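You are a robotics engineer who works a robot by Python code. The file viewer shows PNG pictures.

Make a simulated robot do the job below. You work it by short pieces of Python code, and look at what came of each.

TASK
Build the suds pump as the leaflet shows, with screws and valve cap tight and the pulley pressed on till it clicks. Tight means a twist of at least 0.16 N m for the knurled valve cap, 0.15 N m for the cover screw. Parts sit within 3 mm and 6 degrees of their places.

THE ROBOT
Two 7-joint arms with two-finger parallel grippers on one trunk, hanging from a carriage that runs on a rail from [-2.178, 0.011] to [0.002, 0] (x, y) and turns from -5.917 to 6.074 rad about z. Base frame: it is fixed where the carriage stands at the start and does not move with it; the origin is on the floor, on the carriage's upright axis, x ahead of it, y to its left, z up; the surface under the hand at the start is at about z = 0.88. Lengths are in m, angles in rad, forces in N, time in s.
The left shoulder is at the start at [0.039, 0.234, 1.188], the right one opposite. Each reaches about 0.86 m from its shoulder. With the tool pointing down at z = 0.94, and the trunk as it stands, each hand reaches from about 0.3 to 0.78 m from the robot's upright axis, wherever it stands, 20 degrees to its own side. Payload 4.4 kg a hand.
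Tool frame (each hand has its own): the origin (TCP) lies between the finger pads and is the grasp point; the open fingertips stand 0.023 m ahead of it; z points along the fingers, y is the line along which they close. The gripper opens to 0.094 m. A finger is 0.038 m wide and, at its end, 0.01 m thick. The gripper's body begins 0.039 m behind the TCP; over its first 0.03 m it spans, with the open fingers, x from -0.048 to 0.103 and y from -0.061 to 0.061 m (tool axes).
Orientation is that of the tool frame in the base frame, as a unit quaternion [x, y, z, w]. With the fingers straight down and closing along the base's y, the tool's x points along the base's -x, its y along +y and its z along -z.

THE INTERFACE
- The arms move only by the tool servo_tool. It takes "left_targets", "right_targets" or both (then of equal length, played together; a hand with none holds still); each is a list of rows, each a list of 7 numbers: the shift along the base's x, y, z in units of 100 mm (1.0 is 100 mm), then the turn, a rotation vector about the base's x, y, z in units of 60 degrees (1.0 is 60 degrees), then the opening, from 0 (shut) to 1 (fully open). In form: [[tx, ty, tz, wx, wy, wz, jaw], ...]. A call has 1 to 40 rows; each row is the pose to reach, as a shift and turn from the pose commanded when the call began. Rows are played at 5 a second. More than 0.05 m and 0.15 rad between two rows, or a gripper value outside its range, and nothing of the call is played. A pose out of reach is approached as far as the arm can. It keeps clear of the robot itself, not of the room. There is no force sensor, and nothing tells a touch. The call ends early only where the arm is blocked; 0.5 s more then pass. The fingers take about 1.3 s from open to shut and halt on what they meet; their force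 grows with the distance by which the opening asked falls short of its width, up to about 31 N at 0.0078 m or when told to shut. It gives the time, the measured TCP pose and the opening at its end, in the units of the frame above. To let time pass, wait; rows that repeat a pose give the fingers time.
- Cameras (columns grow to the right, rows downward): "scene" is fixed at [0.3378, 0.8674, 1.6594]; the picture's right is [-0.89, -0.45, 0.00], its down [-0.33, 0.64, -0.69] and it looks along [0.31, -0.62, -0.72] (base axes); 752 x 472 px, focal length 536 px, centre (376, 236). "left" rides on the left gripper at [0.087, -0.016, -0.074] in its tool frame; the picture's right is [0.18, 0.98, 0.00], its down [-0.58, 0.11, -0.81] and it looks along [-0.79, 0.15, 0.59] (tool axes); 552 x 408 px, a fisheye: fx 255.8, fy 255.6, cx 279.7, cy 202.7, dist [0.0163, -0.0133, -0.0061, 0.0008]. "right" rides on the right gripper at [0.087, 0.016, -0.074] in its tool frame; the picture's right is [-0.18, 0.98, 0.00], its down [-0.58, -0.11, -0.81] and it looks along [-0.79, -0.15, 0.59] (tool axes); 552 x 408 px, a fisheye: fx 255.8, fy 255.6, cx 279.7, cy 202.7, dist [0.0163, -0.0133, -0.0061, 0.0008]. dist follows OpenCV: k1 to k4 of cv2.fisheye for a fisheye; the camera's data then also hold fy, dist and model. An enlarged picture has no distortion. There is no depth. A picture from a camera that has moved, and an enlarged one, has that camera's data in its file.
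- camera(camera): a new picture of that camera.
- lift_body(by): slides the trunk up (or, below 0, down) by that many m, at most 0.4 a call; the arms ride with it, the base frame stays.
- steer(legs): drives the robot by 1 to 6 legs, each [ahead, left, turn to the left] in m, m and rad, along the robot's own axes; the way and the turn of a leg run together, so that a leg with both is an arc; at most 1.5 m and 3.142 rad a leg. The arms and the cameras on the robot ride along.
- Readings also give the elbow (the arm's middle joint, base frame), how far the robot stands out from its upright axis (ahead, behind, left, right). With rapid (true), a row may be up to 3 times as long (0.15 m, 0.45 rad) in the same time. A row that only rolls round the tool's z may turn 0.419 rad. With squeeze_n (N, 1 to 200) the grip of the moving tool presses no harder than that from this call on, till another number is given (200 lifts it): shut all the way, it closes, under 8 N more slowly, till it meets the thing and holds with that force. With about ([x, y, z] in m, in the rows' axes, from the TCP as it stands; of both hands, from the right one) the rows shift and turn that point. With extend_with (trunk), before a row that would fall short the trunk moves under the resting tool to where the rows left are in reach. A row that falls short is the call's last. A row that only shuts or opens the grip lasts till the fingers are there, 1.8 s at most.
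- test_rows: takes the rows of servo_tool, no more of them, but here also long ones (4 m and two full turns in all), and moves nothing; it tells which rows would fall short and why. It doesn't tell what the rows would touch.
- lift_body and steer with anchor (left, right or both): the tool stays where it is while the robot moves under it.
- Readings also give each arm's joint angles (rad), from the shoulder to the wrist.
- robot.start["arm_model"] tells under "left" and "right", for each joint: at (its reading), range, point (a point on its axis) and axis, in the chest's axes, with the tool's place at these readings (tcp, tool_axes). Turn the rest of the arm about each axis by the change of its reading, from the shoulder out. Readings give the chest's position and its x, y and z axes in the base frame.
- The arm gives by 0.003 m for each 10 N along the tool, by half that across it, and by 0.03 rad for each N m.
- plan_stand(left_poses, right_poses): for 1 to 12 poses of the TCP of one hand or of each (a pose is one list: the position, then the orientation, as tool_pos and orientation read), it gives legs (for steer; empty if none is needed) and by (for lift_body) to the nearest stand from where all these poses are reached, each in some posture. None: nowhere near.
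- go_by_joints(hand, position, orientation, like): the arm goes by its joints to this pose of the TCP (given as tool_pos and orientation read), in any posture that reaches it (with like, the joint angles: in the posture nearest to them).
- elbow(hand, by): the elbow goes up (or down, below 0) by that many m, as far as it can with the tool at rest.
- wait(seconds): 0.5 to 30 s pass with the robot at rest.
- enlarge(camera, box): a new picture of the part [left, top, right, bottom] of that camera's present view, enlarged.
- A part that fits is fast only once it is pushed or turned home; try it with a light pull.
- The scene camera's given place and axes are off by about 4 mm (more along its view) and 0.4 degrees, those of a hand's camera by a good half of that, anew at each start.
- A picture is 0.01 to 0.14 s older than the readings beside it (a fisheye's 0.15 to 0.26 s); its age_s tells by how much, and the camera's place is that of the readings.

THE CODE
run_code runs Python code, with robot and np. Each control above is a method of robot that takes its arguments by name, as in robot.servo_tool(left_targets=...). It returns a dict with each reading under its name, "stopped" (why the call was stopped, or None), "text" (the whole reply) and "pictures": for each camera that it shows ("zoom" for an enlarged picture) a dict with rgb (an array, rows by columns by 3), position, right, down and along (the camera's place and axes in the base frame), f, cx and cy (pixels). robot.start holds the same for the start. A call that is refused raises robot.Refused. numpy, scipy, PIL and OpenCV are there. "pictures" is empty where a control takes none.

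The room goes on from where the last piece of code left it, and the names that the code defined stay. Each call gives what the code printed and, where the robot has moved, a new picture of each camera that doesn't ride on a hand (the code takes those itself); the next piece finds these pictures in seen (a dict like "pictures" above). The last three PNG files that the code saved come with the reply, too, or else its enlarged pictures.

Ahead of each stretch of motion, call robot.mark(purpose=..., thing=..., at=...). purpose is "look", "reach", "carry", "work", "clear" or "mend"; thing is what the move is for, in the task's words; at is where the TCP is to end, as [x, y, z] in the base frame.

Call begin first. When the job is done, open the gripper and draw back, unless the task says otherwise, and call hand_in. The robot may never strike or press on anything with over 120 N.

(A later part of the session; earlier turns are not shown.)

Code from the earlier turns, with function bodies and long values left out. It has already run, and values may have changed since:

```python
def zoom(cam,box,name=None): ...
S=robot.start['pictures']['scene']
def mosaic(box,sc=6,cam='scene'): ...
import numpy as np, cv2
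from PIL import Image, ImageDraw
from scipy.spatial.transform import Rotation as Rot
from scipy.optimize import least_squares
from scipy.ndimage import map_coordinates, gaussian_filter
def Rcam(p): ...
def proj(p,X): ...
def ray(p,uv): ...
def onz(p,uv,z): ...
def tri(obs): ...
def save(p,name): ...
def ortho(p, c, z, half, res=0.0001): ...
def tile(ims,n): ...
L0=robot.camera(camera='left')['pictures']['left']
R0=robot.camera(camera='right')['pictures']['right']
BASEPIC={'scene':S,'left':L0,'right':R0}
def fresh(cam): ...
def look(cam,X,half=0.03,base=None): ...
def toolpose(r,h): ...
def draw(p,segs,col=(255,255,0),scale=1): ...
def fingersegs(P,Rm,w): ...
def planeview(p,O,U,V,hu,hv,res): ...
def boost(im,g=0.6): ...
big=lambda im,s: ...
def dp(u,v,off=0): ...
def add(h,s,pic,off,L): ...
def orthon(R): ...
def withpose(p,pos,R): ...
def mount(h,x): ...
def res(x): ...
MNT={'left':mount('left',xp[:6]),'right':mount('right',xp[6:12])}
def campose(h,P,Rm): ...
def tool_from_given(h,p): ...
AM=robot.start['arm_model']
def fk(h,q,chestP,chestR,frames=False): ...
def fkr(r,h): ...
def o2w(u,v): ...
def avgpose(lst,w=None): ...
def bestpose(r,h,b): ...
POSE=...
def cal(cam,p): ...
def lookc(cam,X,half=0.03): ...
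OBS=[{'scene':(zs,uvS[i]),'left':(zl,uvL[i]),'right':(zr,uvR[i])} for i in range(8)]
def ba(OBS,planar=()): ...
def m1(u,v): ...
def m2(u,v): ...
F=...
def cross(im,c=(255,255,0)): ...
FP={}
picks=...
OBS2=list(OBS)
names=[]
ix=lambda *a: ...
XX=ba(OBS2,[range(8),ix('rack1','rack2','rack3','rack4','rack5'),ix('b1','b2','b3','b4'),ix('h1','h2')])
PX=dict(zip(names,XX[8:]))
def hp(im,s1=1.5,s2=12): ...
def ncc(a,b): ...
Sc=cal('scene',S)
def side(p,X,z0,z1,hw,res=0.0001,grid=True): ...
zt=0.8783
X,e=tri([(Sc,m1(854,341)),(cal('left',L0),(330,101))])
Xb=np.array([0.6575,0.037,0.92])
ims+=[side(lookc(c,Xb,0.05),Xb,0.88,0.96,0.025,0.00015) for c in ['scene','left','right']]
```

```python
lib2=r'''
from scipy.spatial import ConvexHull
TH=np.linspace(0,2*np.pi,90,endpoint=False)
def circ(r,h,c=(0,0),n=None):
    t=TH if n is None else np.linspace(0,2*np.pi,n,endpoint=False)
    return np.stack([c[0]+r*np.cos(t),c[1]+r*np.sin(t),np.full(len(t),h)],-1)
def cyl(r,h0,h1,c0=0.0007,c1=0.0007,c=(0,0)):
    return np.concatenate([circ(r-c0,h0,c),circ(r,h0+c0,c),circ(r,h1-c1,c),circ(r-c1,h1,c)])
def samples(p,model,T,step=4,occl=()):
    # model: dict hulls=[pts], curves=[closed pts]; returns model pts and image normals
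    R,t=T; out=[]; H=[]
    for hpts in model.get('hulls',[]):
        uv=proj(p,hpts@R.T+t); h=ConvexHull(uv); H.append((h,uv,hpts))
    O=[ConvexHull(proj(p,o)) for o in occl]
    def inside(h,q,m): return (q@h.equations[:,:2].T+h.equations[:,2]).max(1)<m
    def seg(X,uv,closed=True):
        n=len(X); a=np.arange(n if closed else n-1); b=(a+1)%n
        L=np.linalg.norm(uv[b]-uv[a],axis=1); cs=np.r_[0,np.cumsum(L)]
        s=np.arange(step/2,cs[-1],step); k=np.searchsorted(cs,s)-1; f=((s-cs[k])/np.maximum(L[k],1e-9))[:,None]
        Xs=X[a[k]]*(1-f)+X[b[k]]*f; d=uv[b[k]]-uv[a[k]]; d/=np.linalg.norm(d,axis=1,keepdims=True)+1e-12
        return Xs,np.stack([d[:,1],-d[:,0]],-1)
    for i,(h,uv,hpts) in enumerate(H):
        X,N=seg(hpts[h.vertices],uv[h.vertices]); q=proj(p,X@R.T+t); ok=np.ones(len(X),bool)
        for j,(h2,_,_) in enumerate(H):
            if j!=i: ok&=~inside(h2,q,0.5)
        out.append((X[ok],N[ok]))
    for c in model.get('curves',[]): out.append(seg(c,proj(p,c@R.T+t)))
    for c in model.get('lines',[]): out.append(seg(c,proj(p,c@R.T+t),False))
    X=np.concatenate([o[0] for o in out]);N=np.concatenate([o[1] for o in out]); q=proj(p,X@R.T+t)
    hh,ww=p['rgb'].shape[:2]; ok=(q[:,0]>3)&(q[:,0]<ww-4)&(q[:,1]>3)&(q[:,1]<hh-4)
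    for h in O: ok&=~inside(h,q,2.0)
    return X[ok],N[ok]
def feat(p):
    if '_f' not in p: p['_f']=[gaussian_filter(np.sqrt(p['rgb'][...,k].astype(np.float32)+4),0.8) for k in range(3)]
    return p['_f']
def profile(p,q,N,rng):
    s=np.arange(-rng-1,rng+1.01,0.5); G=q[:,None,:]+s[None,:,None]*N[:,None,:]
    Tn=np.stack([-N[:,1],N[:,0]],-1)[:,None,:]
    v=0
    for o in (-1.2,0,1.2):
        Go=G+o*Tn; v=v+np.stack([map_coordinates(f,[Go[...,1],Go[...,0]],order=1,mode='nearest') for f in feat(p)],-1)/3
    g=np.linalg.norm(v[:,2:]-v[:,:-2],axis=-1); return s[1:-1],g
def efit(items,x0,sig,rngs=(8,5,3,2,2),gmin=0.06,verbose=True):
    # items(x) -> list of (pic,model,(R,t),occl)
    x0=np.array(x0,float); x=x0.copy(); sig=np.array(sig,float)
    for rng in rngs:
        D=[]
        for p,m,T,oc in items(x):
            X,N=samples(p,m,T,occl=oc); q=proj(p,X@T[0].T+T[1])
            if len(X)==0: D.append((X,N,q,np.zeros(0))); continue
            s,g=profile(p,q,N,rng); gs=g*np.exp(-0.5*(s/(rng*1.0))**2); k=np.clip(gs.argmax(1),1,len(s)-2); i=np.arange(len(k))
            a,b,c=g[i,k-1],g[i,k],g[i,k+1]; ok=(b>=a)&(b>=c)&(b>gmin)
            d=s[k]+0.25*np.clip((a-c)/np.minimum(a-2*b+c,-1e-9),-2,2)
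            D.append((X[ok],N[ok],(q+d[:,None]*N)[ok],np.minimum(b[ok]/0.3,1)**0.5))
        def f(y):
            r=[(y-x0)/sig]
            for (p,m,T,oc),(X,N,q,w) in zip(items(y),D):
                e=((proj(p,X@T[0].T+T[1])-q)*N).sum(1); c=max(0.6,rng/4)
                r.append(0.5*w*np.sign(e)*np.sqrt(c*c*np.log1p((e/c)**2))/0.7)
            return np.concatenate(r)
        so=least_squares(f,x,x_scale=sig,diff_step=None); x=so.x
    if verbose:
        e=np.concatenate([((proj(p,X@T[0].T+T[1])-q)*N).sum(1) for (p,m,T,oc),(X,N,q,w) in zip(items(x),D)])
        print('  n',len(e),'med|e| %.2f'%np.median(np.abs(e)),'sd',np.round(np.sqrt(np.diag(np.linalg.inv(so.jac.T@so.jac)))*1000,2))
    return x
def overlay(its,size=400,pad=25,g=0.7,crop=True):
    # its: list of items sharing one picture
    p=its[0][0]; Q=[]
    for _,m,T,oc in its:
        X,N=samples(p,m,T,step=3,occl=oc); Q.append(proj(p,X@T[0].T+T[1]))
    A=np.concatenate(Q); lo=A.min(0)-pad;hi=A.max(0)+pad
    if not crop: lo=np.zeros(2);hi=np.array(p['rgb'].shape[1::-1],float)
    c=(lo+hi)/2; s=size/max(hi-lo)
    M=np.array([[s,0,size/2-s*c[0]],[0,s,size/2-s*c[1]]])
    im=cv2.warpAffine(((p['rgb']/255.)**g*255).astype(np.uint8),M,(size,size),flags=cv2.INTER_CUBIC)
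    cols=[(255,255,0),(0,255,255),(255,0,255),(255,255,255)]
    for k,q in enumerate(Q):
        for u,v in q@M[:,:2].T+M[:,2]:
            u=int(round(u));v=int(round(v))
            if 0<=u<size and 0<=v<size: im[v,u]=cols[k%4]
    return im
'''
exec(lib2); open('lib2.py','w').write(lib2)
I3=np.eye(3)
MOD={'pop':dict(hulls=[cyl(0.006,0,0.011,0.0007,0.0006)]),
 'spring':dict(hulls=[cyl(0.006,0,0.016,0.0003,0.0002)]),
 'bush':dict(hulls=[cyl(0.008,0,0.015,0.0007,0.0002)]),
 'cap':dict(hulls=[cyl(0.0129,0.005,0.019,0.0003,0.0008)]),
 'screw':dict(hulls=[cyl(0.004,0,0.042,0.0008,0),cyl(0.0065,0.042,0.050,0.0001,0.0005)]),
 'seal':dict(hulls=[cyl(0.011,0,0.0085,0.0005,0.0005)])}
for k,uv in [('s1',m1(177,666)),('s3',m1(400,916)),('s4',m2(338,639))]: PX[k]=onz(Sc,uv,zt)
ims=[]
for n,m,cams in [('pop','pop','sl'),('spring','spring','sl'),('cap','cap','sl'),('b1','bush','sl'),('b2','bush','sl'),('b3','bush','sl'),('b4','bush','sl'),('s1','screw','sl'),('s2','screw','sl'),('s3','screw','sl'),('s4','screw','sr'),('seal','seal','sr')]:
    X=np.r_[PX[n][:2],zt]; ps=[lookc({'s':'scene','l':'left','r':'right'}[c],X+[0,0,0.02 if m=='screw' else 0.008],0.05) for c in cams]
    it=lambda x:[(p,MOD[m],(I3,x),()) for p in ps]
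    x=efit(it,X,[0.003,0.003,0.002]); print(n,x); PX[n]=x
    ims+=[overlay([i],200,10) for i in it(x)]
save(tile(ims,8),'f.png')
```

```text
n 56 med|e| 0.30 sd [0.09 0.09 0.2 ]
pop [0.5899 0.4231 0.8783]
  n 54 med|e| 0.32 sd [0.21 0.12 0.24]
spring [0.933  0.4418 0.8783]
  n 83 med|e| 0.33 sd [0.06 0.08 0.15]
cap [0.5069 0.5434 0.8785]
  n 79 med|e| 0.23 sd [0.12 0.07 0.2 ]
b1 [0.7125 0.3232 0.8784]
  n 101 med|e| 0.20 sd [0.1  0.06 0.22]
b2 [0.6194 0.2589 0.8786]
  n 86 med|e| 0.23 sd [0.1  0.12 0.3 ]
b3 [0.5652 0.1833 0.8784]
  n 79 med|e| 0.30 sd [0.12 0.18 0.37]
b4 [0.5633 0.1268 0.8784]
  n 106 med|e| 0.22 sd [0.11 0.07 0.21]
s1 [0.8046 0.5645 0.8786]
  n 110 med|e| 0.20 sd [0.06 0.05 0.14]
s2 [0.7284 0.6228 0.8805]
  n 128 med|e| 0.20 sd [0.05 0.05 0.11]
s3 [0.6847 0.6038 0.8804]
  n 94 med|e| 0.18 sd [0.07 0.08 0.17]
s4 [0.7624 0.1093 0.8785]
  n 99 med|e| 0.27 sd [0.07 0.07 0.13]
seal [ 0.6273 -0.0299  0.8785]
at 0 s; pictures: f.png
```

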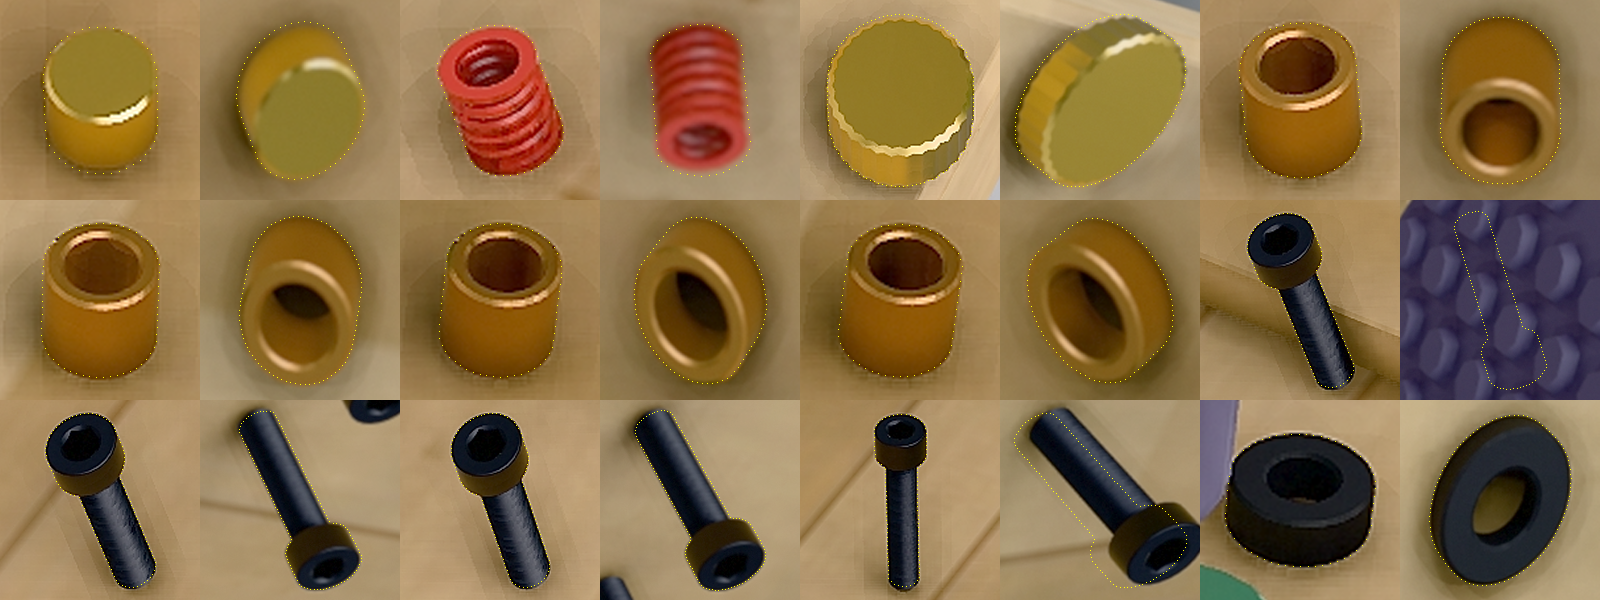

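```python
def screwm(L,c=0.0008): return dict(hulls=[cyl(0.004,0,L,c,0),cyl(0.0065,L,L+0.008,0.0001,0.0005)])
ims=[]
for n,cams in [('s2','sl'),('s3','sl'),('s4','sr'),('s1','s')]:
    X=PX[n].copy()
    if n in('s4','s1'): X=X+(S['position']-X)*[1,1,0]*0.002/0.78
    ps=[lookc({'s':'scene','l':'left','r':'right'}[c],X+[0,0,0.02],0.05) for c in cams]
    it=lambda x:[(p,screwm(0.044,0.0015),(I3,np.r_[x[:2],x[2]]),()) for p in ps]
    x=efit(it,np.r_[X[:2],zt],[0.003,0.003,0.002 if n!='s1' else 0.0001]); print(n,x); PX[n]=x
    ims+=[overlay([i],300,10) for i in it(x)]
save(tile(ims,4),'f.png')
Rc=cal('right',R0)
PX['cover']=onz(Rc,(272,114),0.90); PX['pulley']=onz(Rc,(216,155),0.894); print(PX['cover'],PX['pulley'])
ims=[cross(ortho(lookc('right',PX['cover'],0.08),PX['cover'],0.90,0.065,0.00025)),cross(ortho(lookc('left',PX['cover'],0.08),PX['cover'],0.90,0.065,0.00025)),cross(ortho(lookc('scene',PX['cover'],0.06),PX['cover'],0.90,0.065,0.00025)),
cross(ortho(lookc('right',PX['pulley'],0.06),PX['pulley'],0.894,0.0325,0.000125)),cross(ortho(lookc('left',PX['pulley'],0.06),PX['pulley'],0.894,0.0325,0.000125)),cross(ortho(lookc('scene',[0.846,-0.008,0.895],0.06),[0.846,-0.008],0.8951,0.065,0.00025))]
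save(tile(ims,3),'g.png')
```

```text
n 108 med|e| 0.17 sd [0.06 0.05 0.15]
s2 [0.7284 0.6228 0.8786]
  n 114 med|e| 0.17 sd [0.06 0.05 0.11]
s3 [0.6847 0.6038 0.8784]
  n 126 med|e| 0.22 sd [0.06 0.07 0.11]
s4 [0.7612 0.1114 0.8785]
  n 77 med|e| 0.21 sd [0.13 0.09 0.1 ]
s1 [0.8036 0.5651 0.8783]
[ 0.7547 -0.1999  0.9   ] [ 0.8305 -0.3312  0.894 ]
at 0 s; pictures: f.png, g.png
```

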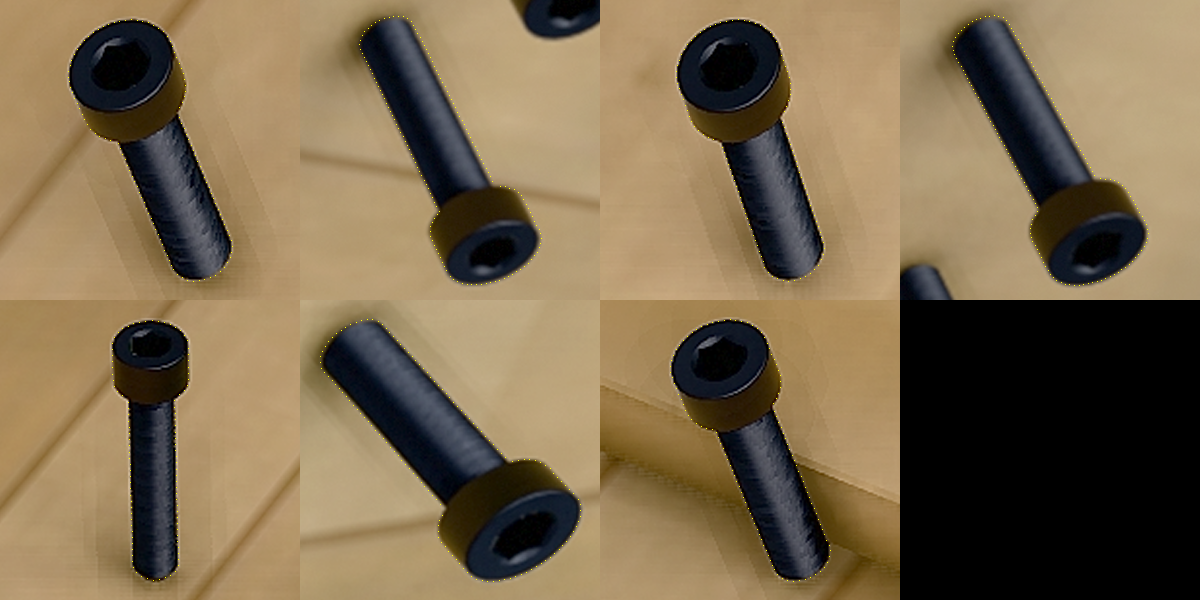

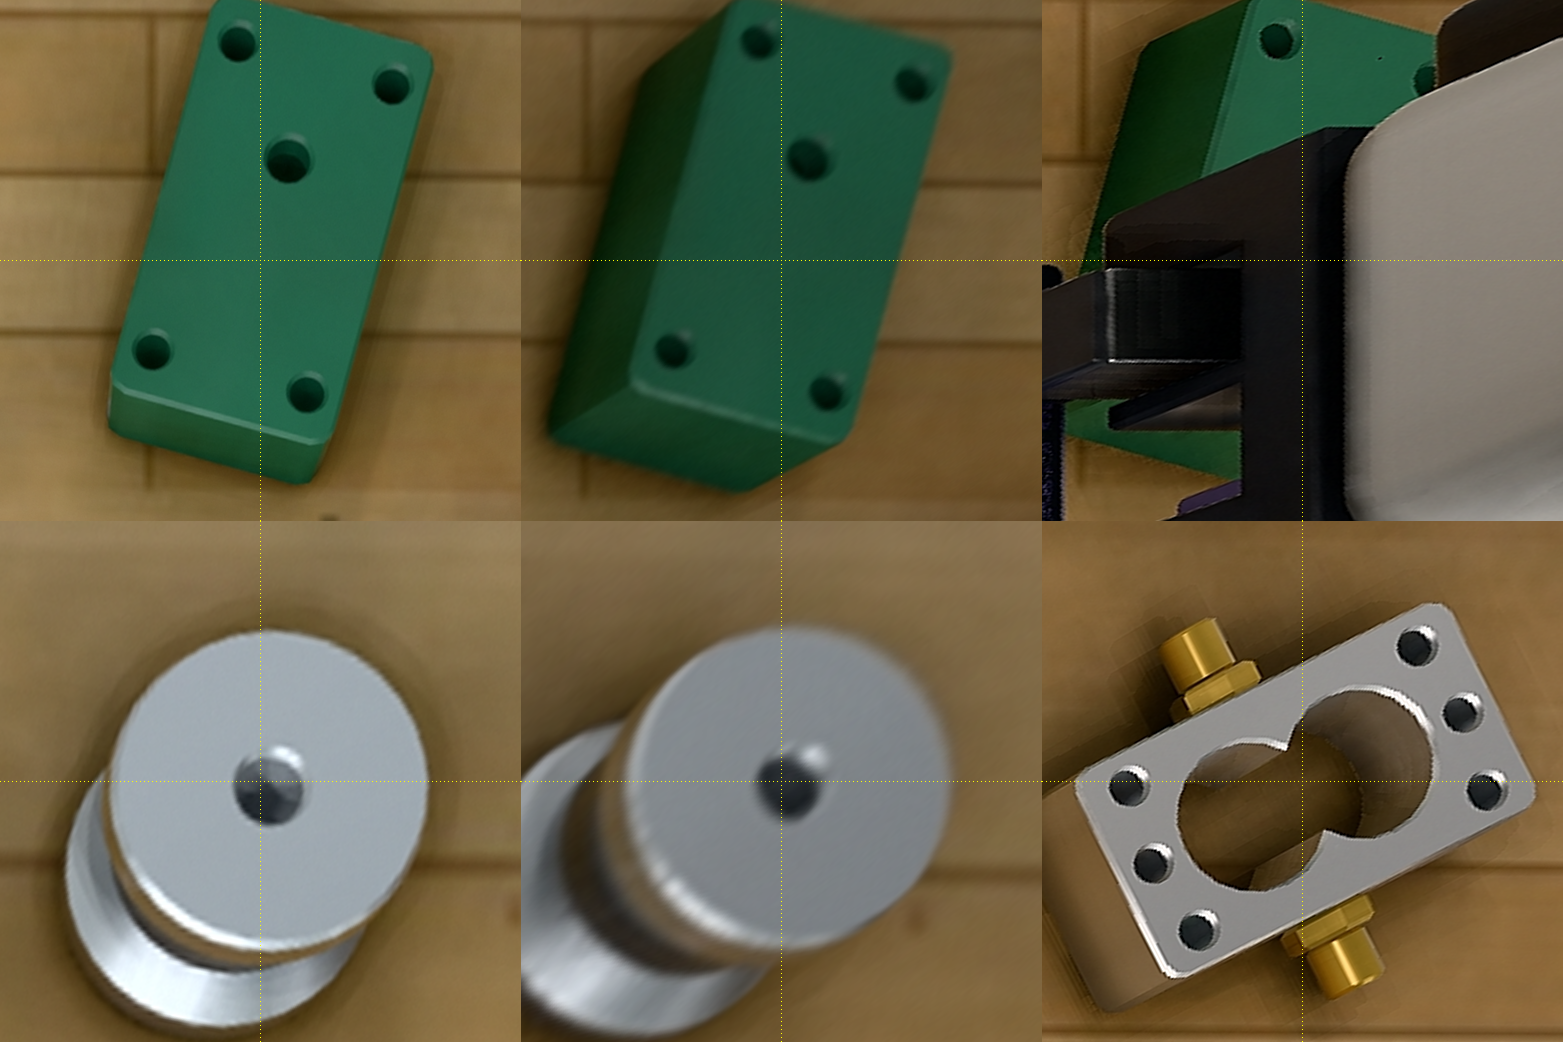

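```python
def Rz(a): return Rot.from_rotvec([0,0,a]).as_matrix()
def rrect(u0,u1,v,r,h):
    out=[]
    for cx,cy,a0 in [(u1-r,v-r,0),(u0+r,v-r,90),(u0+r,-v+r,180),(u1-r,-v+r,270)]:
        t=np.radians(a0+np.linspace(0,90,10)); out.append(np.stack([cx+r*np.cos(t),cy+r*np.sin(t),np.full(10,h)],-1))
    return np.concatenate(out)
c0=XX[:8].mean(0); a0=np.arctan2(*(XX[6]-XX[1])[[1,0]]); print(c0,np.degrees(a0))
print((XX[:8]-c0)@Rz(a0)*1000)
ps=[lookc('scene',[0.655,0.105,0.9],0.07),lookc('left',[0.655,0.105,0.9],0.09),lookc('right',[0.655,0.105,0.9],0.09)]
ims=[]
for p in ps:
    im=planeview(p,c0+Rz(a0)@[0.02,0,0],Rz(a0)[:,0],-Rz(a0)[:,1],0.1,0.05,0.000125).copy()
    for k in range(0,1601,80): im[::6,k]=255
    for k in range(0,801,80): im[k,::6]=255
    ims.append(im)
save(tile(ims[:2],1),'f.png')
```

```text
[0.6545 0.1253 0.9062] -88.1501545577571
[[-40.0342  19.9954   0.0049]
 [-42.9925  -0.0587   0.0016]
 [-40.1307 -20.0749   0.0031]
 [-15.0872   0.0252  -0.0044]
 [ 15.1936   0.1643  -0.0038]
 [ 40.1237  20.0478  -0.0012]
 [ 42.9441  -0.0587   0.0011]
 [ 39.9832 -20.0406  -0.0013]]
at 0 s; pictures: f.png
```

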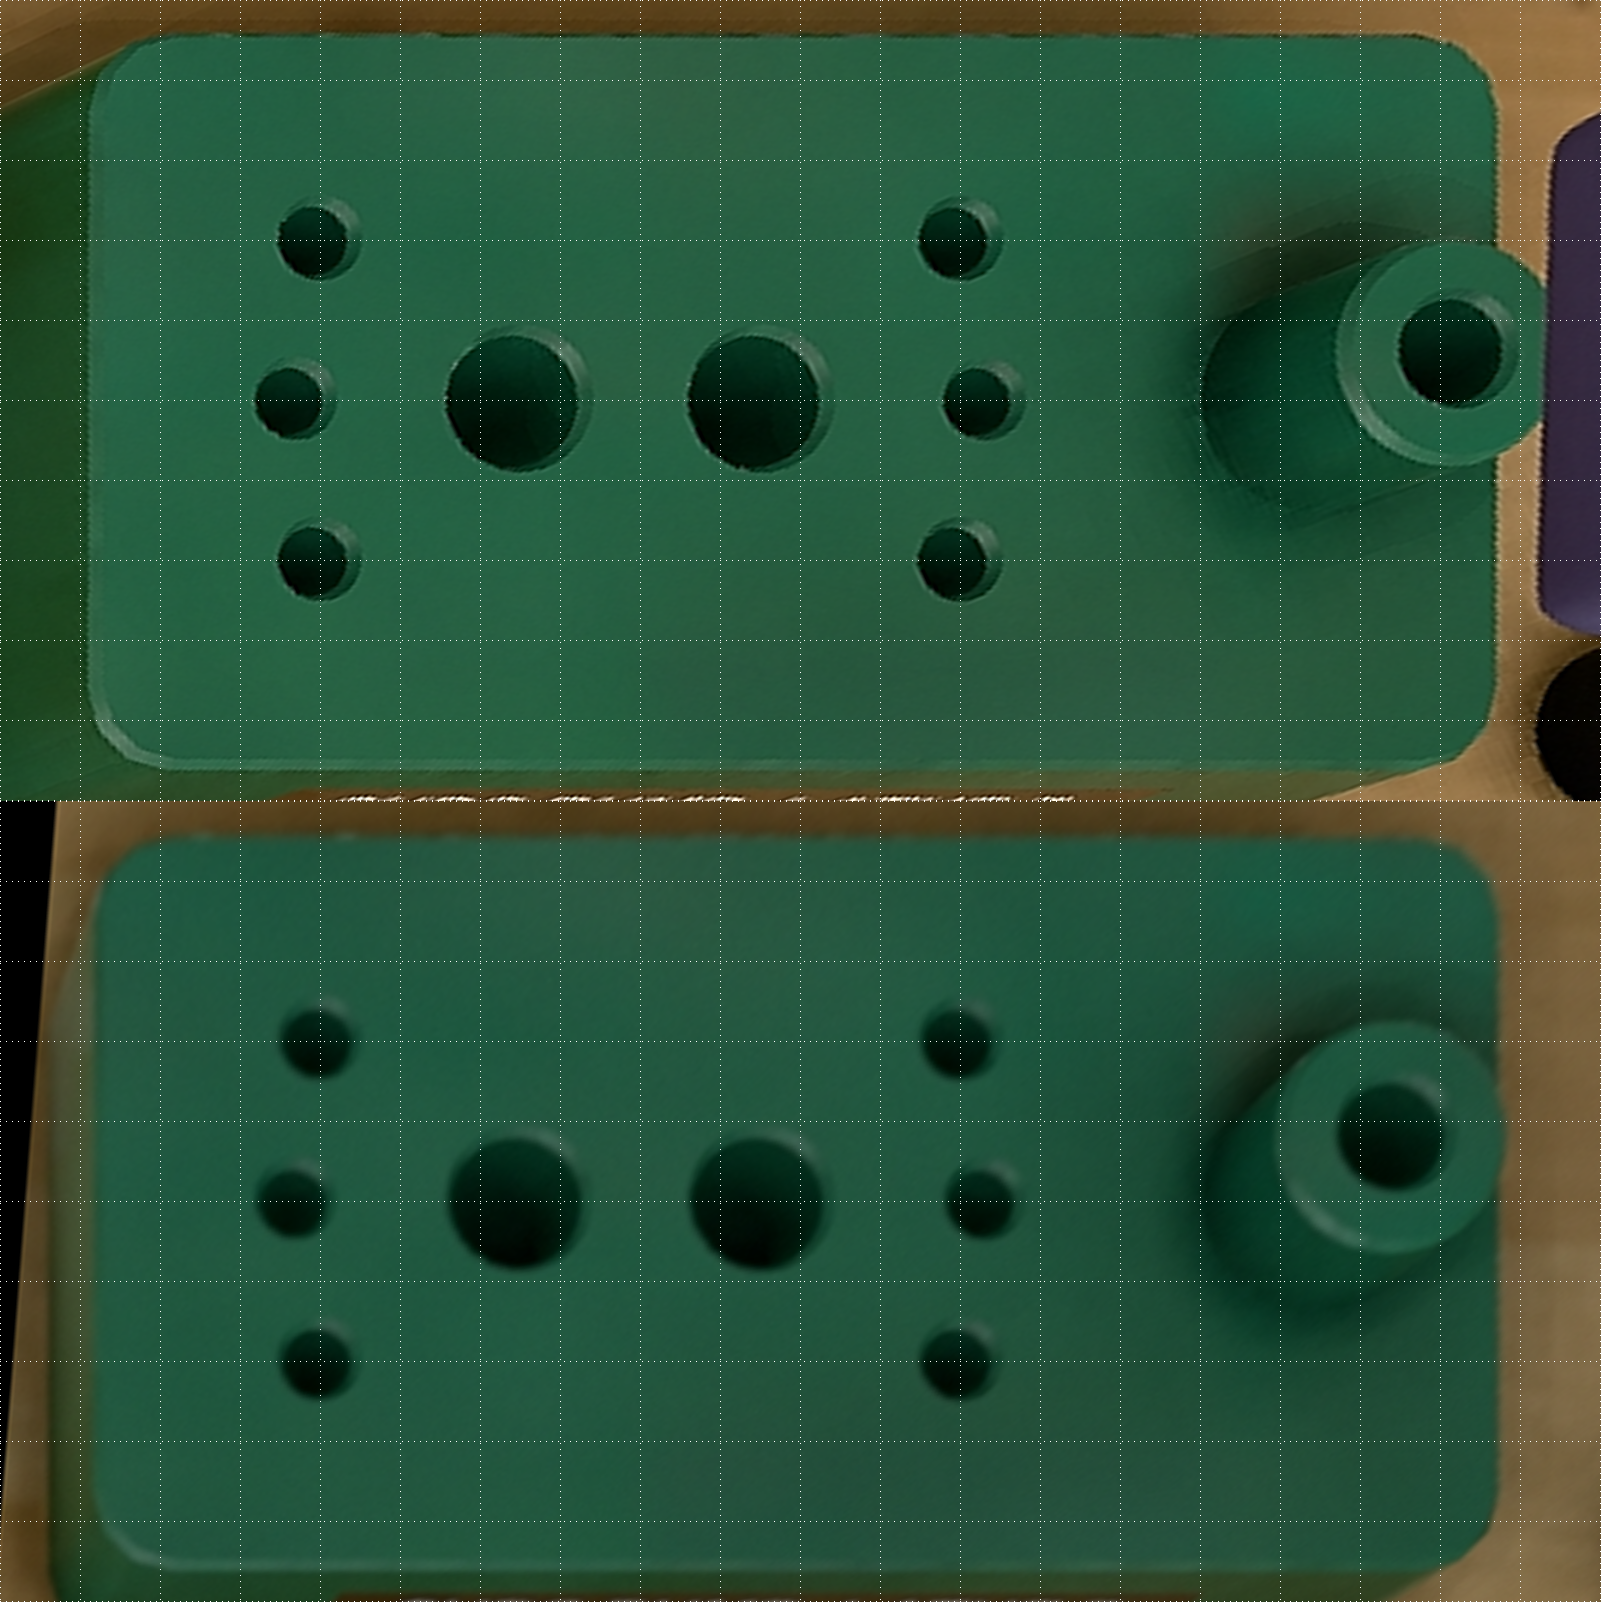

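```python
lib2=lib2.replace("    for c in model.get('curves',[]):","""    for (c,r,z,ch) in model.get('holes',[]):
        A=circ(r+ch,z,c,40);B=circ(r,z-ch,c,40); ua=proj(p,A@R.T+t);ub=proj(p,B@R.T+t); ha=ConvexHull(ua);hb=ConvexHull(ub)
        for X0,u0,ho in ((A,ua,hb),(B,ub,ha)):
            X,N=seg(X0,u0); ok=inside(ho,proj(p,X@R.T+t),0.0); out.append((X[ok],N[ok]))
    for c in model.get('curves',[]):""")
exec(lib2); open('lib2.py','w').write(lib2)
def slab(u0,u1,v,r,h0,h1,c=0.001):
    return np.concatenate([rrect(u0+c,u1-c,v-c,r-c,h0),rrect(u0,u1,v,r,h0+c),rrect(u0,u1,v,r,h1-c),rrect(u0+c,u1-c,v-c,r-c,h1)])
SCR=[(-0.04,0.02),(-0.04,-0.02),(0.04,0.02),(0.04,-0.02)];DOW=[(-0.043,0),(0.043,0)]
def basem(ub=0.084,hb=0.016,g=0.01515,rs=0.0043,rg=0.0083,rb=0.0063,ch=0.001,u0=-0.068,u1=0.108,v=0.046,holes=('s','d','g','b')):
    H=[]
    if 's' in holes: H+=[(c,rs,0,ch) for c in SCR]
    if 'd' in holes: H+=[(c,rs,0,ch) for c in DOW]
    if 'g' in holes: H+=[((s*g,0),rg,0,ch) for s in(-1,1)]
    if 'b' in holes: H+=[((ub,0),rb,hb,ch)]
    return dict(hulls=[slab(u0,u1,v,0.01,-0.028,0)],holes=H)
def bossm(ub=0.084,hb=0.016): return dict(hulls=[cyl(0.014,0,hb,0,0.001,(ub,0))])
def it(x):
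    T=(Rz(x[3]),x[:3]); return [(p,basem(*x[4:]),T,()) for p in ps]+[(p,bossm(*x[4:6]),T,()) for p in ps]
x=efit(it,np.r_[c0,a0,0.084,0.016,0.01515,0.0043,0.0083,0.0063,0.001,-0.068,0.108,0.046],[0.001]*3+[0.01]+[0.001]*10,rngs=(5,3,2,2))
print(x[:4],x[4:]*1000)
its=it(x); save(tile([overlay([its[k],its[k+3]],700) for k in range(2)],2),'f.png')
```

```text
n 1116 med|e| 0.22 sd [0.05 0.06 0.08 0.58 1.   1.   1.   1.   1.   1.   1.   1.   1.   1.  ]
[ 0.6547  0.1254  0.9062 -1.5394] [ 84.    16.    15.15   4.3    8.3    6.3    1.   -68.   108.    46.  ]
at 0 s; pictures: f.png
```

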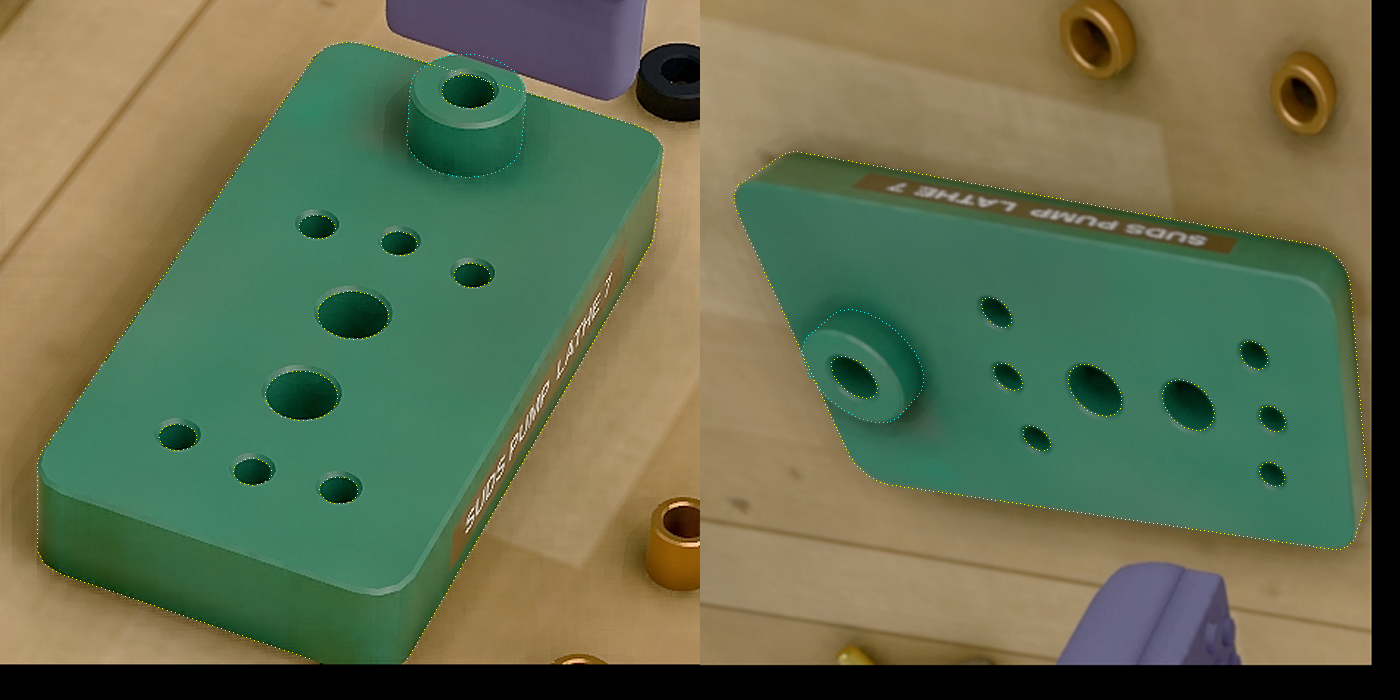

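```python
BP=np.array([0.6547,0.1254,0.9062]);BA=-1.5394
def B(u,v,h=0): return BP+Rz(BA)@[u,v,h]
RD=np.diag([-1.,1,-1])
def ori(psi,al=0): return Rz(np.radians(psi))@Rot.from_rotvec([0,-np.radians(al),0]).as_matrix()@RD
def ik(h,P,Rm,phi,zc,q0,w=0.002):
    m=AM[h]; lo,hi=np.array(m['range']).T; cP=np.array([0,0,zc]);cR=Rz(np.radians(phi))
    def f(q):
        p,R=fk(h,q,cP,cR); return np.r_[p-P,0.2*Rot.from_matrix(R@Rm.T).as_rotvec(),w*(q-q0)]
    s=least_squares(f,np.clip(q0,lo+0.011,hi-0.011),bounds=(lo+0.01,hi-0.01)); 
    return s.x,np.linalg.norm(s.fun[:6]),fk(h,s.x,cP,cR,True)[2][3][0]
qL=np.array(AM['left']['at']);qR=np.array(AM['right']['at'])
for q4 in (0.035,0.2,0.4,0.6,0.8):
    q=qL.copy();q[3]=q4; fr=fk('left',q,np.zeros(3),I3,True)[2]; print(q4,np.linalg.norm(fr[5][0]-fr[1][0]))
def tcp_for(X,Rm,loc): return np.asarray(X)-Rm@np.asarray(loc)
for phi in (-35,-45,-55,-62):
  for zc in (1.188,1.10,1.05):
    out=[]
    for al in (30,36,42,50):
        Rm=ori(206,-al); P=tcp_for(PX['spring']+[0,0,0.006],Rm,[-0.019,0,0.023])
        W=P-0.162*Rm[:,2]; sh=Rz(np.radians(phi))@[0.04,0.2344,0]+[0,0,zc]; out.append(np.linalg.norm(W-sh))
    print(phi,zc,np.array(out))
Rm=ori(206,-42); P=tcp_for(PX['spring']+[0,0,0.006],Rm,[-0.019,0,0.023])
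print(robot.plan_stand(left_poses=[list(P)+list(Rot.from_matrix(Rm).as_quat())])['text'])
```

```text
0.035 0.7008964403959834
0.2 0.702680453075356
0.4 0.6984669073169335
0.6 0.687309130422258
0.8 0.6693203327899397
-35 1.188 [0.7494 0.7342 0.7205 0.7052]
-35 1.1 [0.7388 0.7222 0.707  0.6892]
-35 1.05 [0.7374 0.7202 0.7042 0.6851]
-45 1.188 [0.7356 0.7203 0.7066 0.6912]
-45 1.1 [0.7247 0.7081 0.6928 0.675 ]
-45 1.05 [0.7233 0.706  0.6899 0.6707]
-55 1.188 [0.7308 0.7155 0.7018 0.6864]
-55 1.1 [0.7199 0.7033 0.688  0.6701]
-55 1.05 [0.7185 0.7011 0.685  0.6658]
-62 1.188 [0.7331 0.7178 0.7041 0.6887]
-62 1.1 [0.7223 0.7056 0.6903 0.6724]
-62 1.05 [0.7208 0.7035 0.6874 0.6681]
legs: None
by: None
at 0 s; pictures: scene
```

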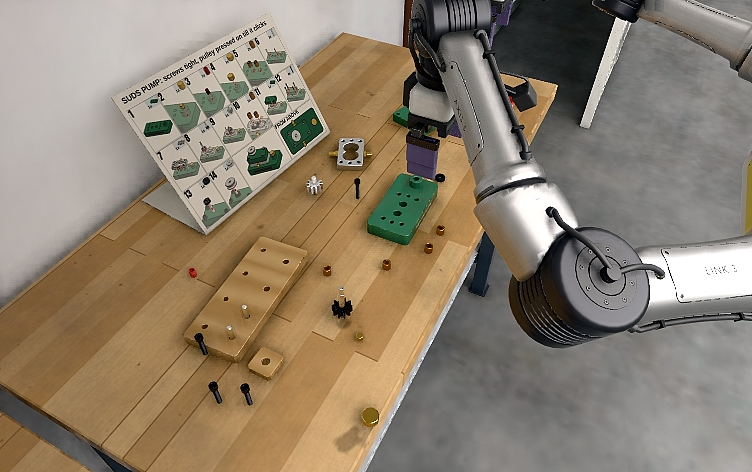

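```python
def pq(P,Rm): return [float(v) for v in list(P)+list(Rot.from_matrix(Rm).as_quat())]
for al in (48,52,56):
    Rm=ori(206,-al); P=tcp_for(PX['spring']+[0,0,0.006],Rm,[-0.019,0,0.023])
    r=robot.plan_stand(left_poses=[pq(P,Rm)]); print(al,r['legs'],r['by'])
for phi in (-40,-50):
  zc=1.13
  for nm,P,Rm in [('pop',PX['pop']+[0,0,0.029],ori(0)),('boss',B(0.084,0,0.04),ori(0)),
     ('spring',tcp_for(PX['spring']+[0,0,0.006],ori(206,-50),[-0.019,0,0.023]),ori(206,-50)),
     ('boss_t',tcp_for(B(0.084,0,0.017),ori(180,-50),[-0.019,0,0.023]),ori(180,-50)),
     ('cap',PX['cap']+[0,0,0.03],ori(0))]:
    best=None
    for q7 in (-2,0.8,2.5):
        q0=qL.copy();q0[6]=q7
        o=ik('left',P,Rm,phi,zc,q0)
        if o[1]<0.001: print(phi,nm,np.round(o[0],2),'%.4f'%o[1],np.round(o[2],2))
```

```text
48 None None
52 [[0.0, 0.0, -1.047]] -0.1
56 [[0.0, 0.0, -1.047]] -0.1
-40 pop [ 0.27  2.15 -1.23  1.77 -0.94  0.7  -2.99] 0.0001 [0.36 0.43 1.31]
-40 pop [ 1.64  2.09 -1.77  1.77  1.51 -1.45  0.39] 0.0000 [0.28 0.52 1.11]
-40 pop [ 1.62  2.09 -1.76  1.77  1.52 -1.43  0.39] 0.0001 [0.28 0.52 1.12]
-40 boss [ 2.27  1.13 -2.56  1.78 -1.35  1.19 -1.97] 0.0001 [0.51 0.31 1.22]
-40 boss [ 1.4   1.28 -1.42  1.78  1.52 -1.57  1.2 ] 0.0000 [0.51 0.33 1.11]
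-40 boss [ 1.41  1.28 -1.44  1.78  1.52 -1.56  1.2 ] 0.0000 [0.51 0.33 1.11]
-40 spring [ 1.24  1.32 -1.56  0.63  1.15 -0.59 -2.32] 0.0001 [0.5  0.35 1.09]
-40 spring [ 1.35  1.31 -1.76  0.63  1.22 -0.57 -2.29] 0.0002 [0.5  0.35 1.1 ]
-40 spring [ 1.02  0.77  1.14  0.63 -0.56 -0.8   2.99] 0.0004 [0.53 0.23 1.01]
-40 boss_t [ 1.33  1.37 -1.54  2.21  0.53 -1.47 -1.48] 0.0001 [0.49 0.36 1.11]
-40 boss_t [ 1.59  1.36 -1.83  2.21  0.54 -1.44 -1.42] 0.0001 [0.5  0.36 1.12]
-40 cap [ 1.73  2.36 -1.74  1.7   1.45 -1.53  0.05] 0.0000 [0.18 0.53 1.09]
-40 cap [ 1.68  2.35 -1.74  1.7   1.48 -1.49  0.05] 0.0001 [0.18 0.53 1.1 ]
-50 pop [ 0.75  2.27 -1.66  1.77 -1.08  0.8  -2.99] 0.0002 [0.35 0.43 1.29]
-50 pop [ 1.73  2.36 -1.75  1.77  1.45 -1.53  0.29] 0.0000 [0.27 0.49 1.09]
-50 pop [ 1.67  2.35 -1.75  1.77  1.48 -1.49  0.3 ] 0.0001 [0.27 0.49 1.1 ]
-50 boss [ 1.46  1.56 -1.53  1.9   1.55 -1.51  1.21] 0.0000 [0.51 0.33 1.13]
-50 boss [ 1.47  1.56 -1.53  1.9   1.55 -1.51  1.21] 0.0000 [0.51 0.33 1.13]
-50 spring [ 1.24  1.58 -1.77  0.74  1.29 -0.5  -2.24] 0.0001 [0.51 0.34 1.12]
-50 spring [ 1.23  1.58 -1.76  0.74  1.28 -0.5  -2.23] 0.0002 [0.51 0.34 1.12]
-50 boss_t [ 1.4   1.64 -1.66  2.32  0.52 -1.44 -1.42] 0.0001 [0.5  0.36 1.13]
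-50 boss_t [ 1.3   1.64 -1.56  2.32  0.52 -1.43 -1.41] 0.0001 [0.5  0.36 1.13]
-50 boss_t [ 0.42  0.    0.74  2.32 -0.31 -1.72  2.99] 0.0001 [0.33 0.   0.8 ]
-50 cap [-0.88  2.05 -1.68  1.65 -1.88 -1.04 -1.8 ] 0.0001 [0.54 0.26 1.23]
-50 cap [ 1.47  2.56 -1.77  1.64  1.64 -1.31 -0.05] 0.0001 [0.19 0.49 1.15]
-50 cap [ 1.47  2.56 -1.77  1.65  1.64 -1.31 -0.05] 0.0001 [0.19 0.49 1.15]
at 0 s; pictures: scene
```

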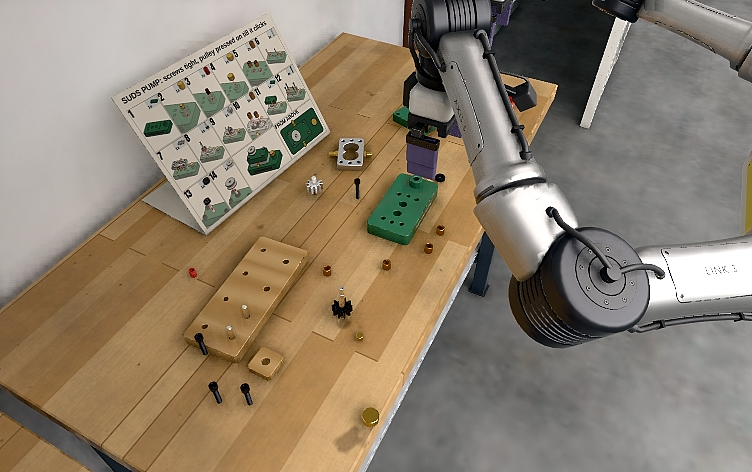

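```python
PL,RL=bestpose(robot.start,'left',L0)
def boxsegs(P,Rm,x0,x1,y0,y1,z0,z1):
    c=np.array([[x,y,z] for x in(x0,x1) for y in(y0,y1) for z in(z0,z1)])@Rm.T+P
    return [c[[a,b]] for a in range(8) for b in range(a+1,8) if bin(a^b).count('1')==1]
p=lookc('scene',PL+[0,0,0.05],0.11)
a=draw(p,boxsegs(PL,RL,-0.048,0.103,-0.061,0.061,-0.069,-0.039)+fingersegs(PL,RL,0.094),scale=2)
save(a,'f.png')
PR,RR=bestpose(robot.start,'right',R0)
fresh('left');fresh('right')
print(proj(cal('left',L0),PR),proj(cal('right',R0),PL))
```

```text
[-44.5983 169.5125] [639.8435 143.82  ]
at 0 s; pictures: f.png
```

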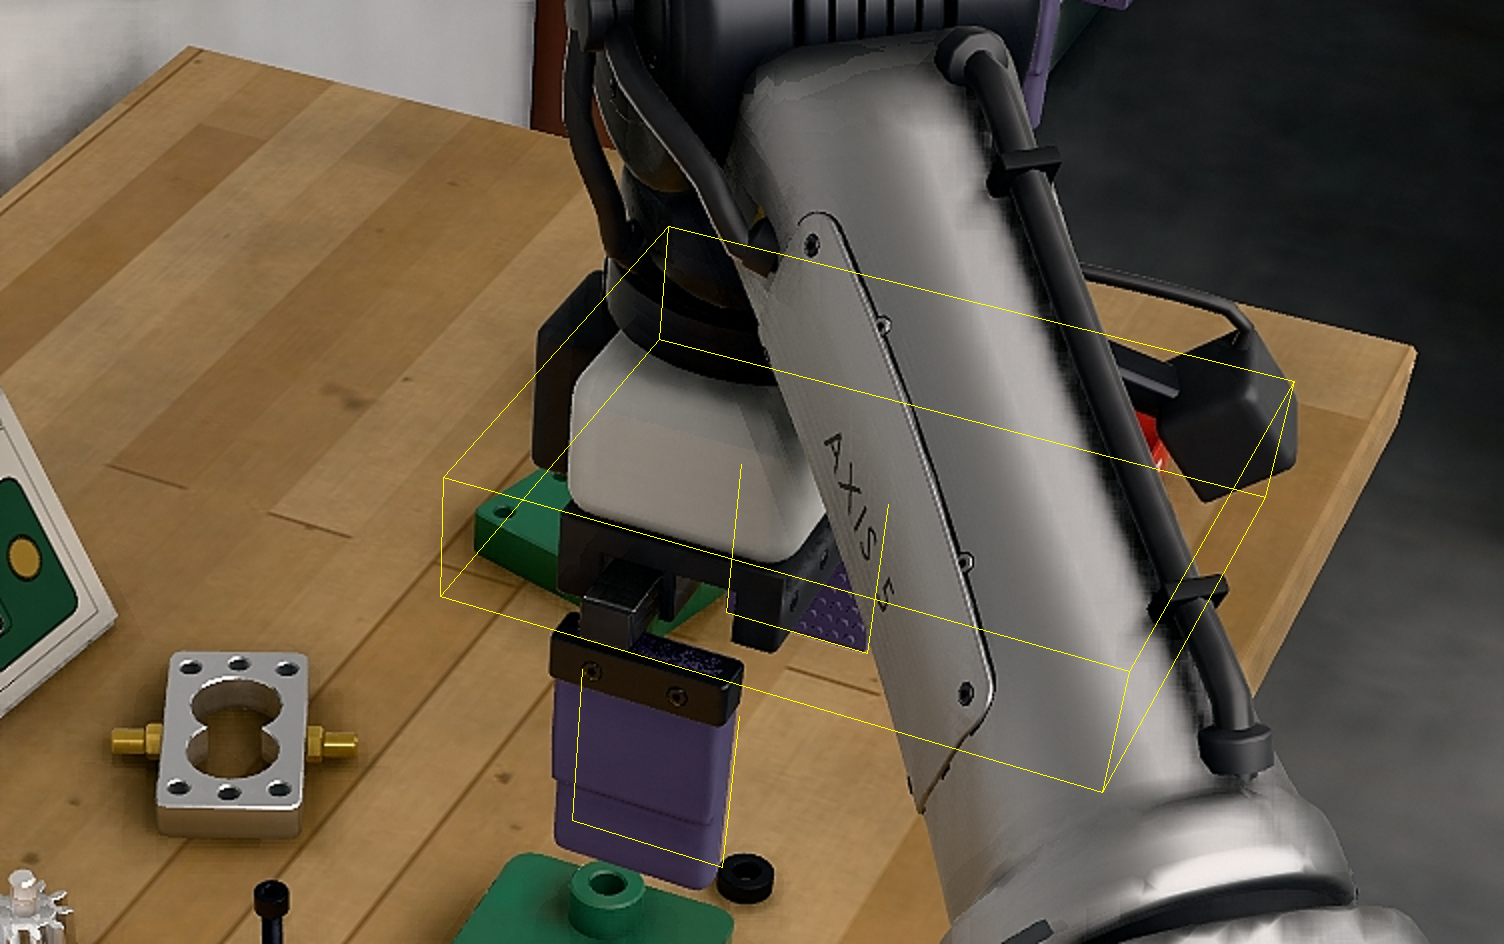

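```python
lib3=r'''
def ori(psi,al=0,be=0): return Rz(np.radians(psi))@Rot.from_rotvec([0,-np.radians(al),0]).as_matrix()@Rot.from_rotvec([np.radians(be),0,0]).as_matrix()@RD
def st(P,psi,al=0,w=0.094,be=0): return np.array([P[0],P[1],P[2],psi,al,be,w],float)
def sR(s): return ori(*s[3:6])
def plan(s0,wps,om=0.66,ta=0.45):
    # wps: (state, speed, blend radius at that waypoint)
    P=[np.array(s0,float)]+[np.array(w[0],float) for w in wps]; V=[w[1] for w in wps]; BL=[0]+[w[2] if len(w)>2 else 0 for w in wps]; BL[-1]=0
    L=[max(np.linalg.norm(P[i+1][:3]-P[i][:3]),1e-6) for i in range(len(wps))]
    pts=[P[0]];vs=[]
    for i in range(len(wps)):
        fa=min(BL[i]/L[i],0.5 if BL[i+1]>0 else 0.9); fb=min(BL[i+1]/L[i],0.5 if BL[i]>0 else 0.9)
        a=P[i]+(P[i+1]-P[i])*fa; b=P[i+1]+(P[i]-P[i+1])*fb
        for t in np.linspace(0,1,61)[1:]: pts.append(a+(b-a)*t); vs.append(V[i])
        if fb>0:
            fc=min(BL[i+1]/L[i+1],0.5 if BL[i+2]>0 else 0.9); c=P[i+1]+(P[i+2]-P[i+1])*fc
            for t in np.linspace(0,1,41)[1:]: pts.append((1-t)**2*b+2*t*(1-t)*P[i+1]+t*t*c); vs.append(V[i]+(V[i+1]-V[i])*t)
    pts=np.array(pts); d=np.diff(pts,axis=0); vs=np.array(vs)
    dt=np.maximum.reduce([np.linalg.norm(d[:,:3],axis=1)/vs,np.radians(np.linalg.norm(d[:,3:6],axis=1))/om,np.abs(d[:,6])/0.07,np.full(len(d),1e-7)])
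    tt=np.r_[0,np.cumsum(dt)]; T=tt[-1]; ta=min(ta,T)
    n=max(1,int(np.ceil((T+ta)/0.2))); Tt=n*0.2
    t=np.arange(1,n+1)*0.2; k=T/(Tt-ta)
    tau=np.where(t<ta,k*t*t/(2*ta),np.where(t>Tt-ta,T-k*(Tt-t)**2/(2*ta),k*(t-ta/2)))
    return np.stack([np.interp(tau,tt,pts[:,j]) for j in range(7)],-1)
def torows(s0,S_):
    rows=[];prev=np.zeros(3);R0=sR(s0)
    for s in S_:
        rv=Rot.from_matrix(sR(s)@R0.T).as_rotvec(); a=np.linalg.norm(rv)
        if a>1e-6:
            rv=min((rv*(1+2*np.pi*k/a) for k in(-1,0,1)),key=lambda v:np.linalg.norm(v-prev))
        prev=rv
        rows.append([float(v) for v in np.r_[(s[:3]-s0[:3])/0.1,rv/np.radians(60),np.clip(s[6]/0.094,0,1)]])
    return rows
def play(h,S_,quiet=False,**kw):
    global LAST
    S_=np.array(S_); nch=int(np.ceil(len(S_)/40))
    for ch in np.array_split(S_,nch):
        rows=torows(CMD[h],ch); r=robot.servo_tool(**{h+'_targets':rows},**kw); LAST=r
        CMD[h]=ch[-1].copy(); LOG.append((h,CMD[h].copy(),{k:v for k,v in r.items() if k!='pictures'}))
        if r['stopped']: print('STOPPED',r['stopped'],r['text']); break
    if not quiet: rep(h,r,len(S_))
    return r
def rep(h,r,n=0):
    P,Rm=toolpose(r,h); Pf,Rf=fkr(r,h)
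    print(h,'rows',n,'t %.1f'%r['clock'],'read-cmd',np.round((P-CMD[h][:3])*1000,1),'fk-cmd',np.round((Pf-CMD[h][:3])*1000,1),'rot',np.round(Rot.from_matrix(Rm@sR(CMD[h]).T).as_rotvec()*1000,1),'w %.4f'%r[h+'_gripper_width'],'q',np.round(r[h+'_joint angles'],2),'el',np.round(r[h+'_elbow'],2),'zc %.3f'%r['chest position'][2])
def go(h,wps,om=0.66,ta=0.45,**kw): return play(h,plan(CMD[h],wps,om,ta),**kw)
def test(h,wps):
    S_=plan(CMD[h],wps); S_=S_[np.unique(np.linspace(0,len(S_)-1,min(40,len(S_))).round().astype(int))]
    r=robot.test_rows(**{h+'_targets':torows(CMD[h],S_)}); print('test',len(S_),r['text'][:600]); return r
def mod(s,dx=0,dy=0,dz=0,psi=None,al=None,w=None,z=None):
    s=s.copy(); s[:3]+=[dx,dy,dz]
    if psi is not None: s[3]=psi
    if al is not None: s[4]=al
    if w is not None: s[6]=w
    if z is not None: s[2]=z
    return s
def grip(h,w,n=None):
    kw={} if n is None else dict(squeeze_n=n)
    return play(h,[mod(CMD[h],w=w)],**kw)
def mark(p,t,at): robot.mark(purpose=p,thing=t,at=[float(v) for v in at[:3]])
'''
exec(lib3); open('lib3.py','w').write(lib3)
LOG=[];LAST=robot.start
CMD={'left':st(PL,0),'right':st(PR,0)}
g=st(tcp_for(PX['pop']+[0,0,0.005],ori(-20),[-0.004,0,0.023]),-20,0,0.034)
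hov=mod(g,dz=0.025)
wps=[(mod(g,dz=0.11),0.22,0.05),(hov,0.12)]
test('left',wps)
mark('reach','valve poppet',g)
r=go('left',wps)
print(r['text'])
```

```text
test 12 every row is in reach
left rows 12 t 2.8 read-cmd [-0.3  1.8 -0.4] fk-cmd [ 0.3  0.7 -0.7] rot [ 2.  -0.3  7.6] w 0.0350 q [ 1.44  0.95 -1.62  1.35  1.53 -1.4   0.06] el [0.28 0.52 1.15] zc 1.184
clock: 2.8
left_tool_pos: [0.5858, 0.4262, 0.9309]
left_orientation: [0.17, 0.986, 0.001, 0.0]
left_gripper_width: 0.035
left_joint angles: [1.438, 0.953, -1.625, 1.351, 1.527, -1.396, 0.059]
left_elbow: [0.2771, 0.5224, 1.1512]
right_tool_pos: [0.599, -0.1582, 1.193]
right_orientation: [0.0, 1.0, 0.0, 0.0]
right_gripper_width: 0.094
right_joint angles: [1.627, 0.436, -1.152, 1.321, 1.508, -2.012, 0.881]
right_elbow: [0.3878, -0.3684, 1.2163]
left joints allow a turn about the tool's z of: [2.967, -2.967]
trunk travel left (down, up): [-0.325, 0.445]
robot x, y, heading: [-0.0046, 0.003, -0.004]
stands out: [0.657, 0.094, 0.589, 0.45]
chest position: [-0.0006, 0.0001, 1.1844]
chest axes: [[1.0, 0.0, 0.0], [0.0, 1.0, 0.0], [0.0, 0.0, 1.0]]
at 3 s; pictures: scene
```

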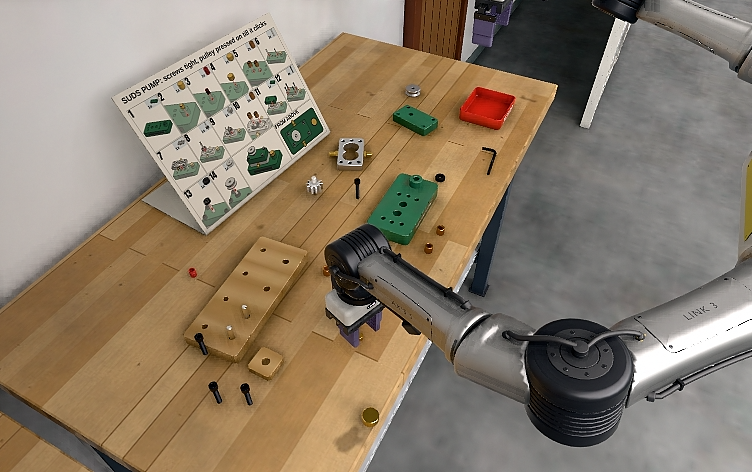

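```python
def hand(h):
    b=fresh(h); P,Rm=bestpose(LAST,h,b); HP[h]=(P,Rm); POSE[h]=campose(h,P,Rm); return P,Rm
HP={}
def toolpic(h,p): return withpose(p,*MNT[h])
def lookt(h,Xt,half=0.03):
    return toolpic(h,look(h,Xt,half,base=toolpic(h,BASEPIC[h])))
def bx(x0,x1,y0,y1,z0,z1): return np.array([[x,y,z] for x in(x0,x1) for y in(y0,y1) for z in(z0,z1)])
def fingers(w):
    o=[]
    for s in(-1,1):
        o.append(bx(-0.0192,0.0192,s*(w/2-0.0002),s*(w/2+0.0105),-0.03,0.0232)); o.append(bx(-0.0195,0.0195,s*(w/2+0.002),s*(w/2+0.0145),-0.04,0.006))
    o.append(bx(-0.028,0.0285,-0.042,0.042,-0.058,-0.0385)); return o
def w2t(P,Rm,Rw,tw): return (Rm.T@Rw,Rm.T@(np.asarray(tw)-P))
def locate(h,objs,half=0.03,sp=0.0007,sr=0.002,show='f.png',rngs=(16,8,4,2,2),extra=None):
    # objs: (model,R,t,look point); refines the hand's pose in the world map
    P,Rm=hand(h); oc=fingers(LAST[h+'_gripper_width'])+(extra or [])
    pics=[lookt(h,Rm.T@(np.asarray(o[3])-P),o[4] if len(o)>4 else half) for o in objs]
    def pose(x): return P+x[:3],Rot.from_rotvec(x[3:]).as_matrix()@Rm
    it=lambda x:[(p,o[0],w2t(*pose(x),o[1],o[2]),oc) for p,o in zip(pics,objs)]
    x=efit(it,np.zeros(6),[sp]*3+[sr]*3,rngs=rngs)
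    P2,R2=pose(x); HP[h]=(P2,R2); POSE[h]=campose(h,P2,R2)
    print('  vis-read',np.round(x*1000,1),' vis-cmd',np.round((P2-CMD[h][:3])*1000,2),np.round(Rot.from_matrix(R2@sR(CMD[h]).T).as_rotvec()*1000,1))
    ims=[overlay([i],450,30) for i in it(x) if len(samples(i[0],i[1],i[2],occl=i[3])[0])]
    if show: save(tile(ims,min(4,len(ims))),show)
    return P2,R2
P,Rm=locate('left',[(MOD['pop'],I3,PX['pop'],PX['pop']+[0,0,0.005])])
print('poppet in tool',Rm.T@(PX['pop']-P)*1000)
save(big(BASEPIC['left']['rgb'],1.5),'l.png')
save(mosaic([380,70,530,190],6),'m.png')
```

```text
n 63 med|e| 0.16 sd [0.27 0.11 0.34 1.96 1.98 2.  ]
  vis-read [ 1.1  0.6  1.6  0.2 -0.4  0. ]  vis-cmd [0.86 1.59 1.02] [ 2.9 -1.1  5.3]
poppet in tool [-3.7232 -1.9766 54.0106]
at 3 s; pictures: f.png, l.png, m.png
```

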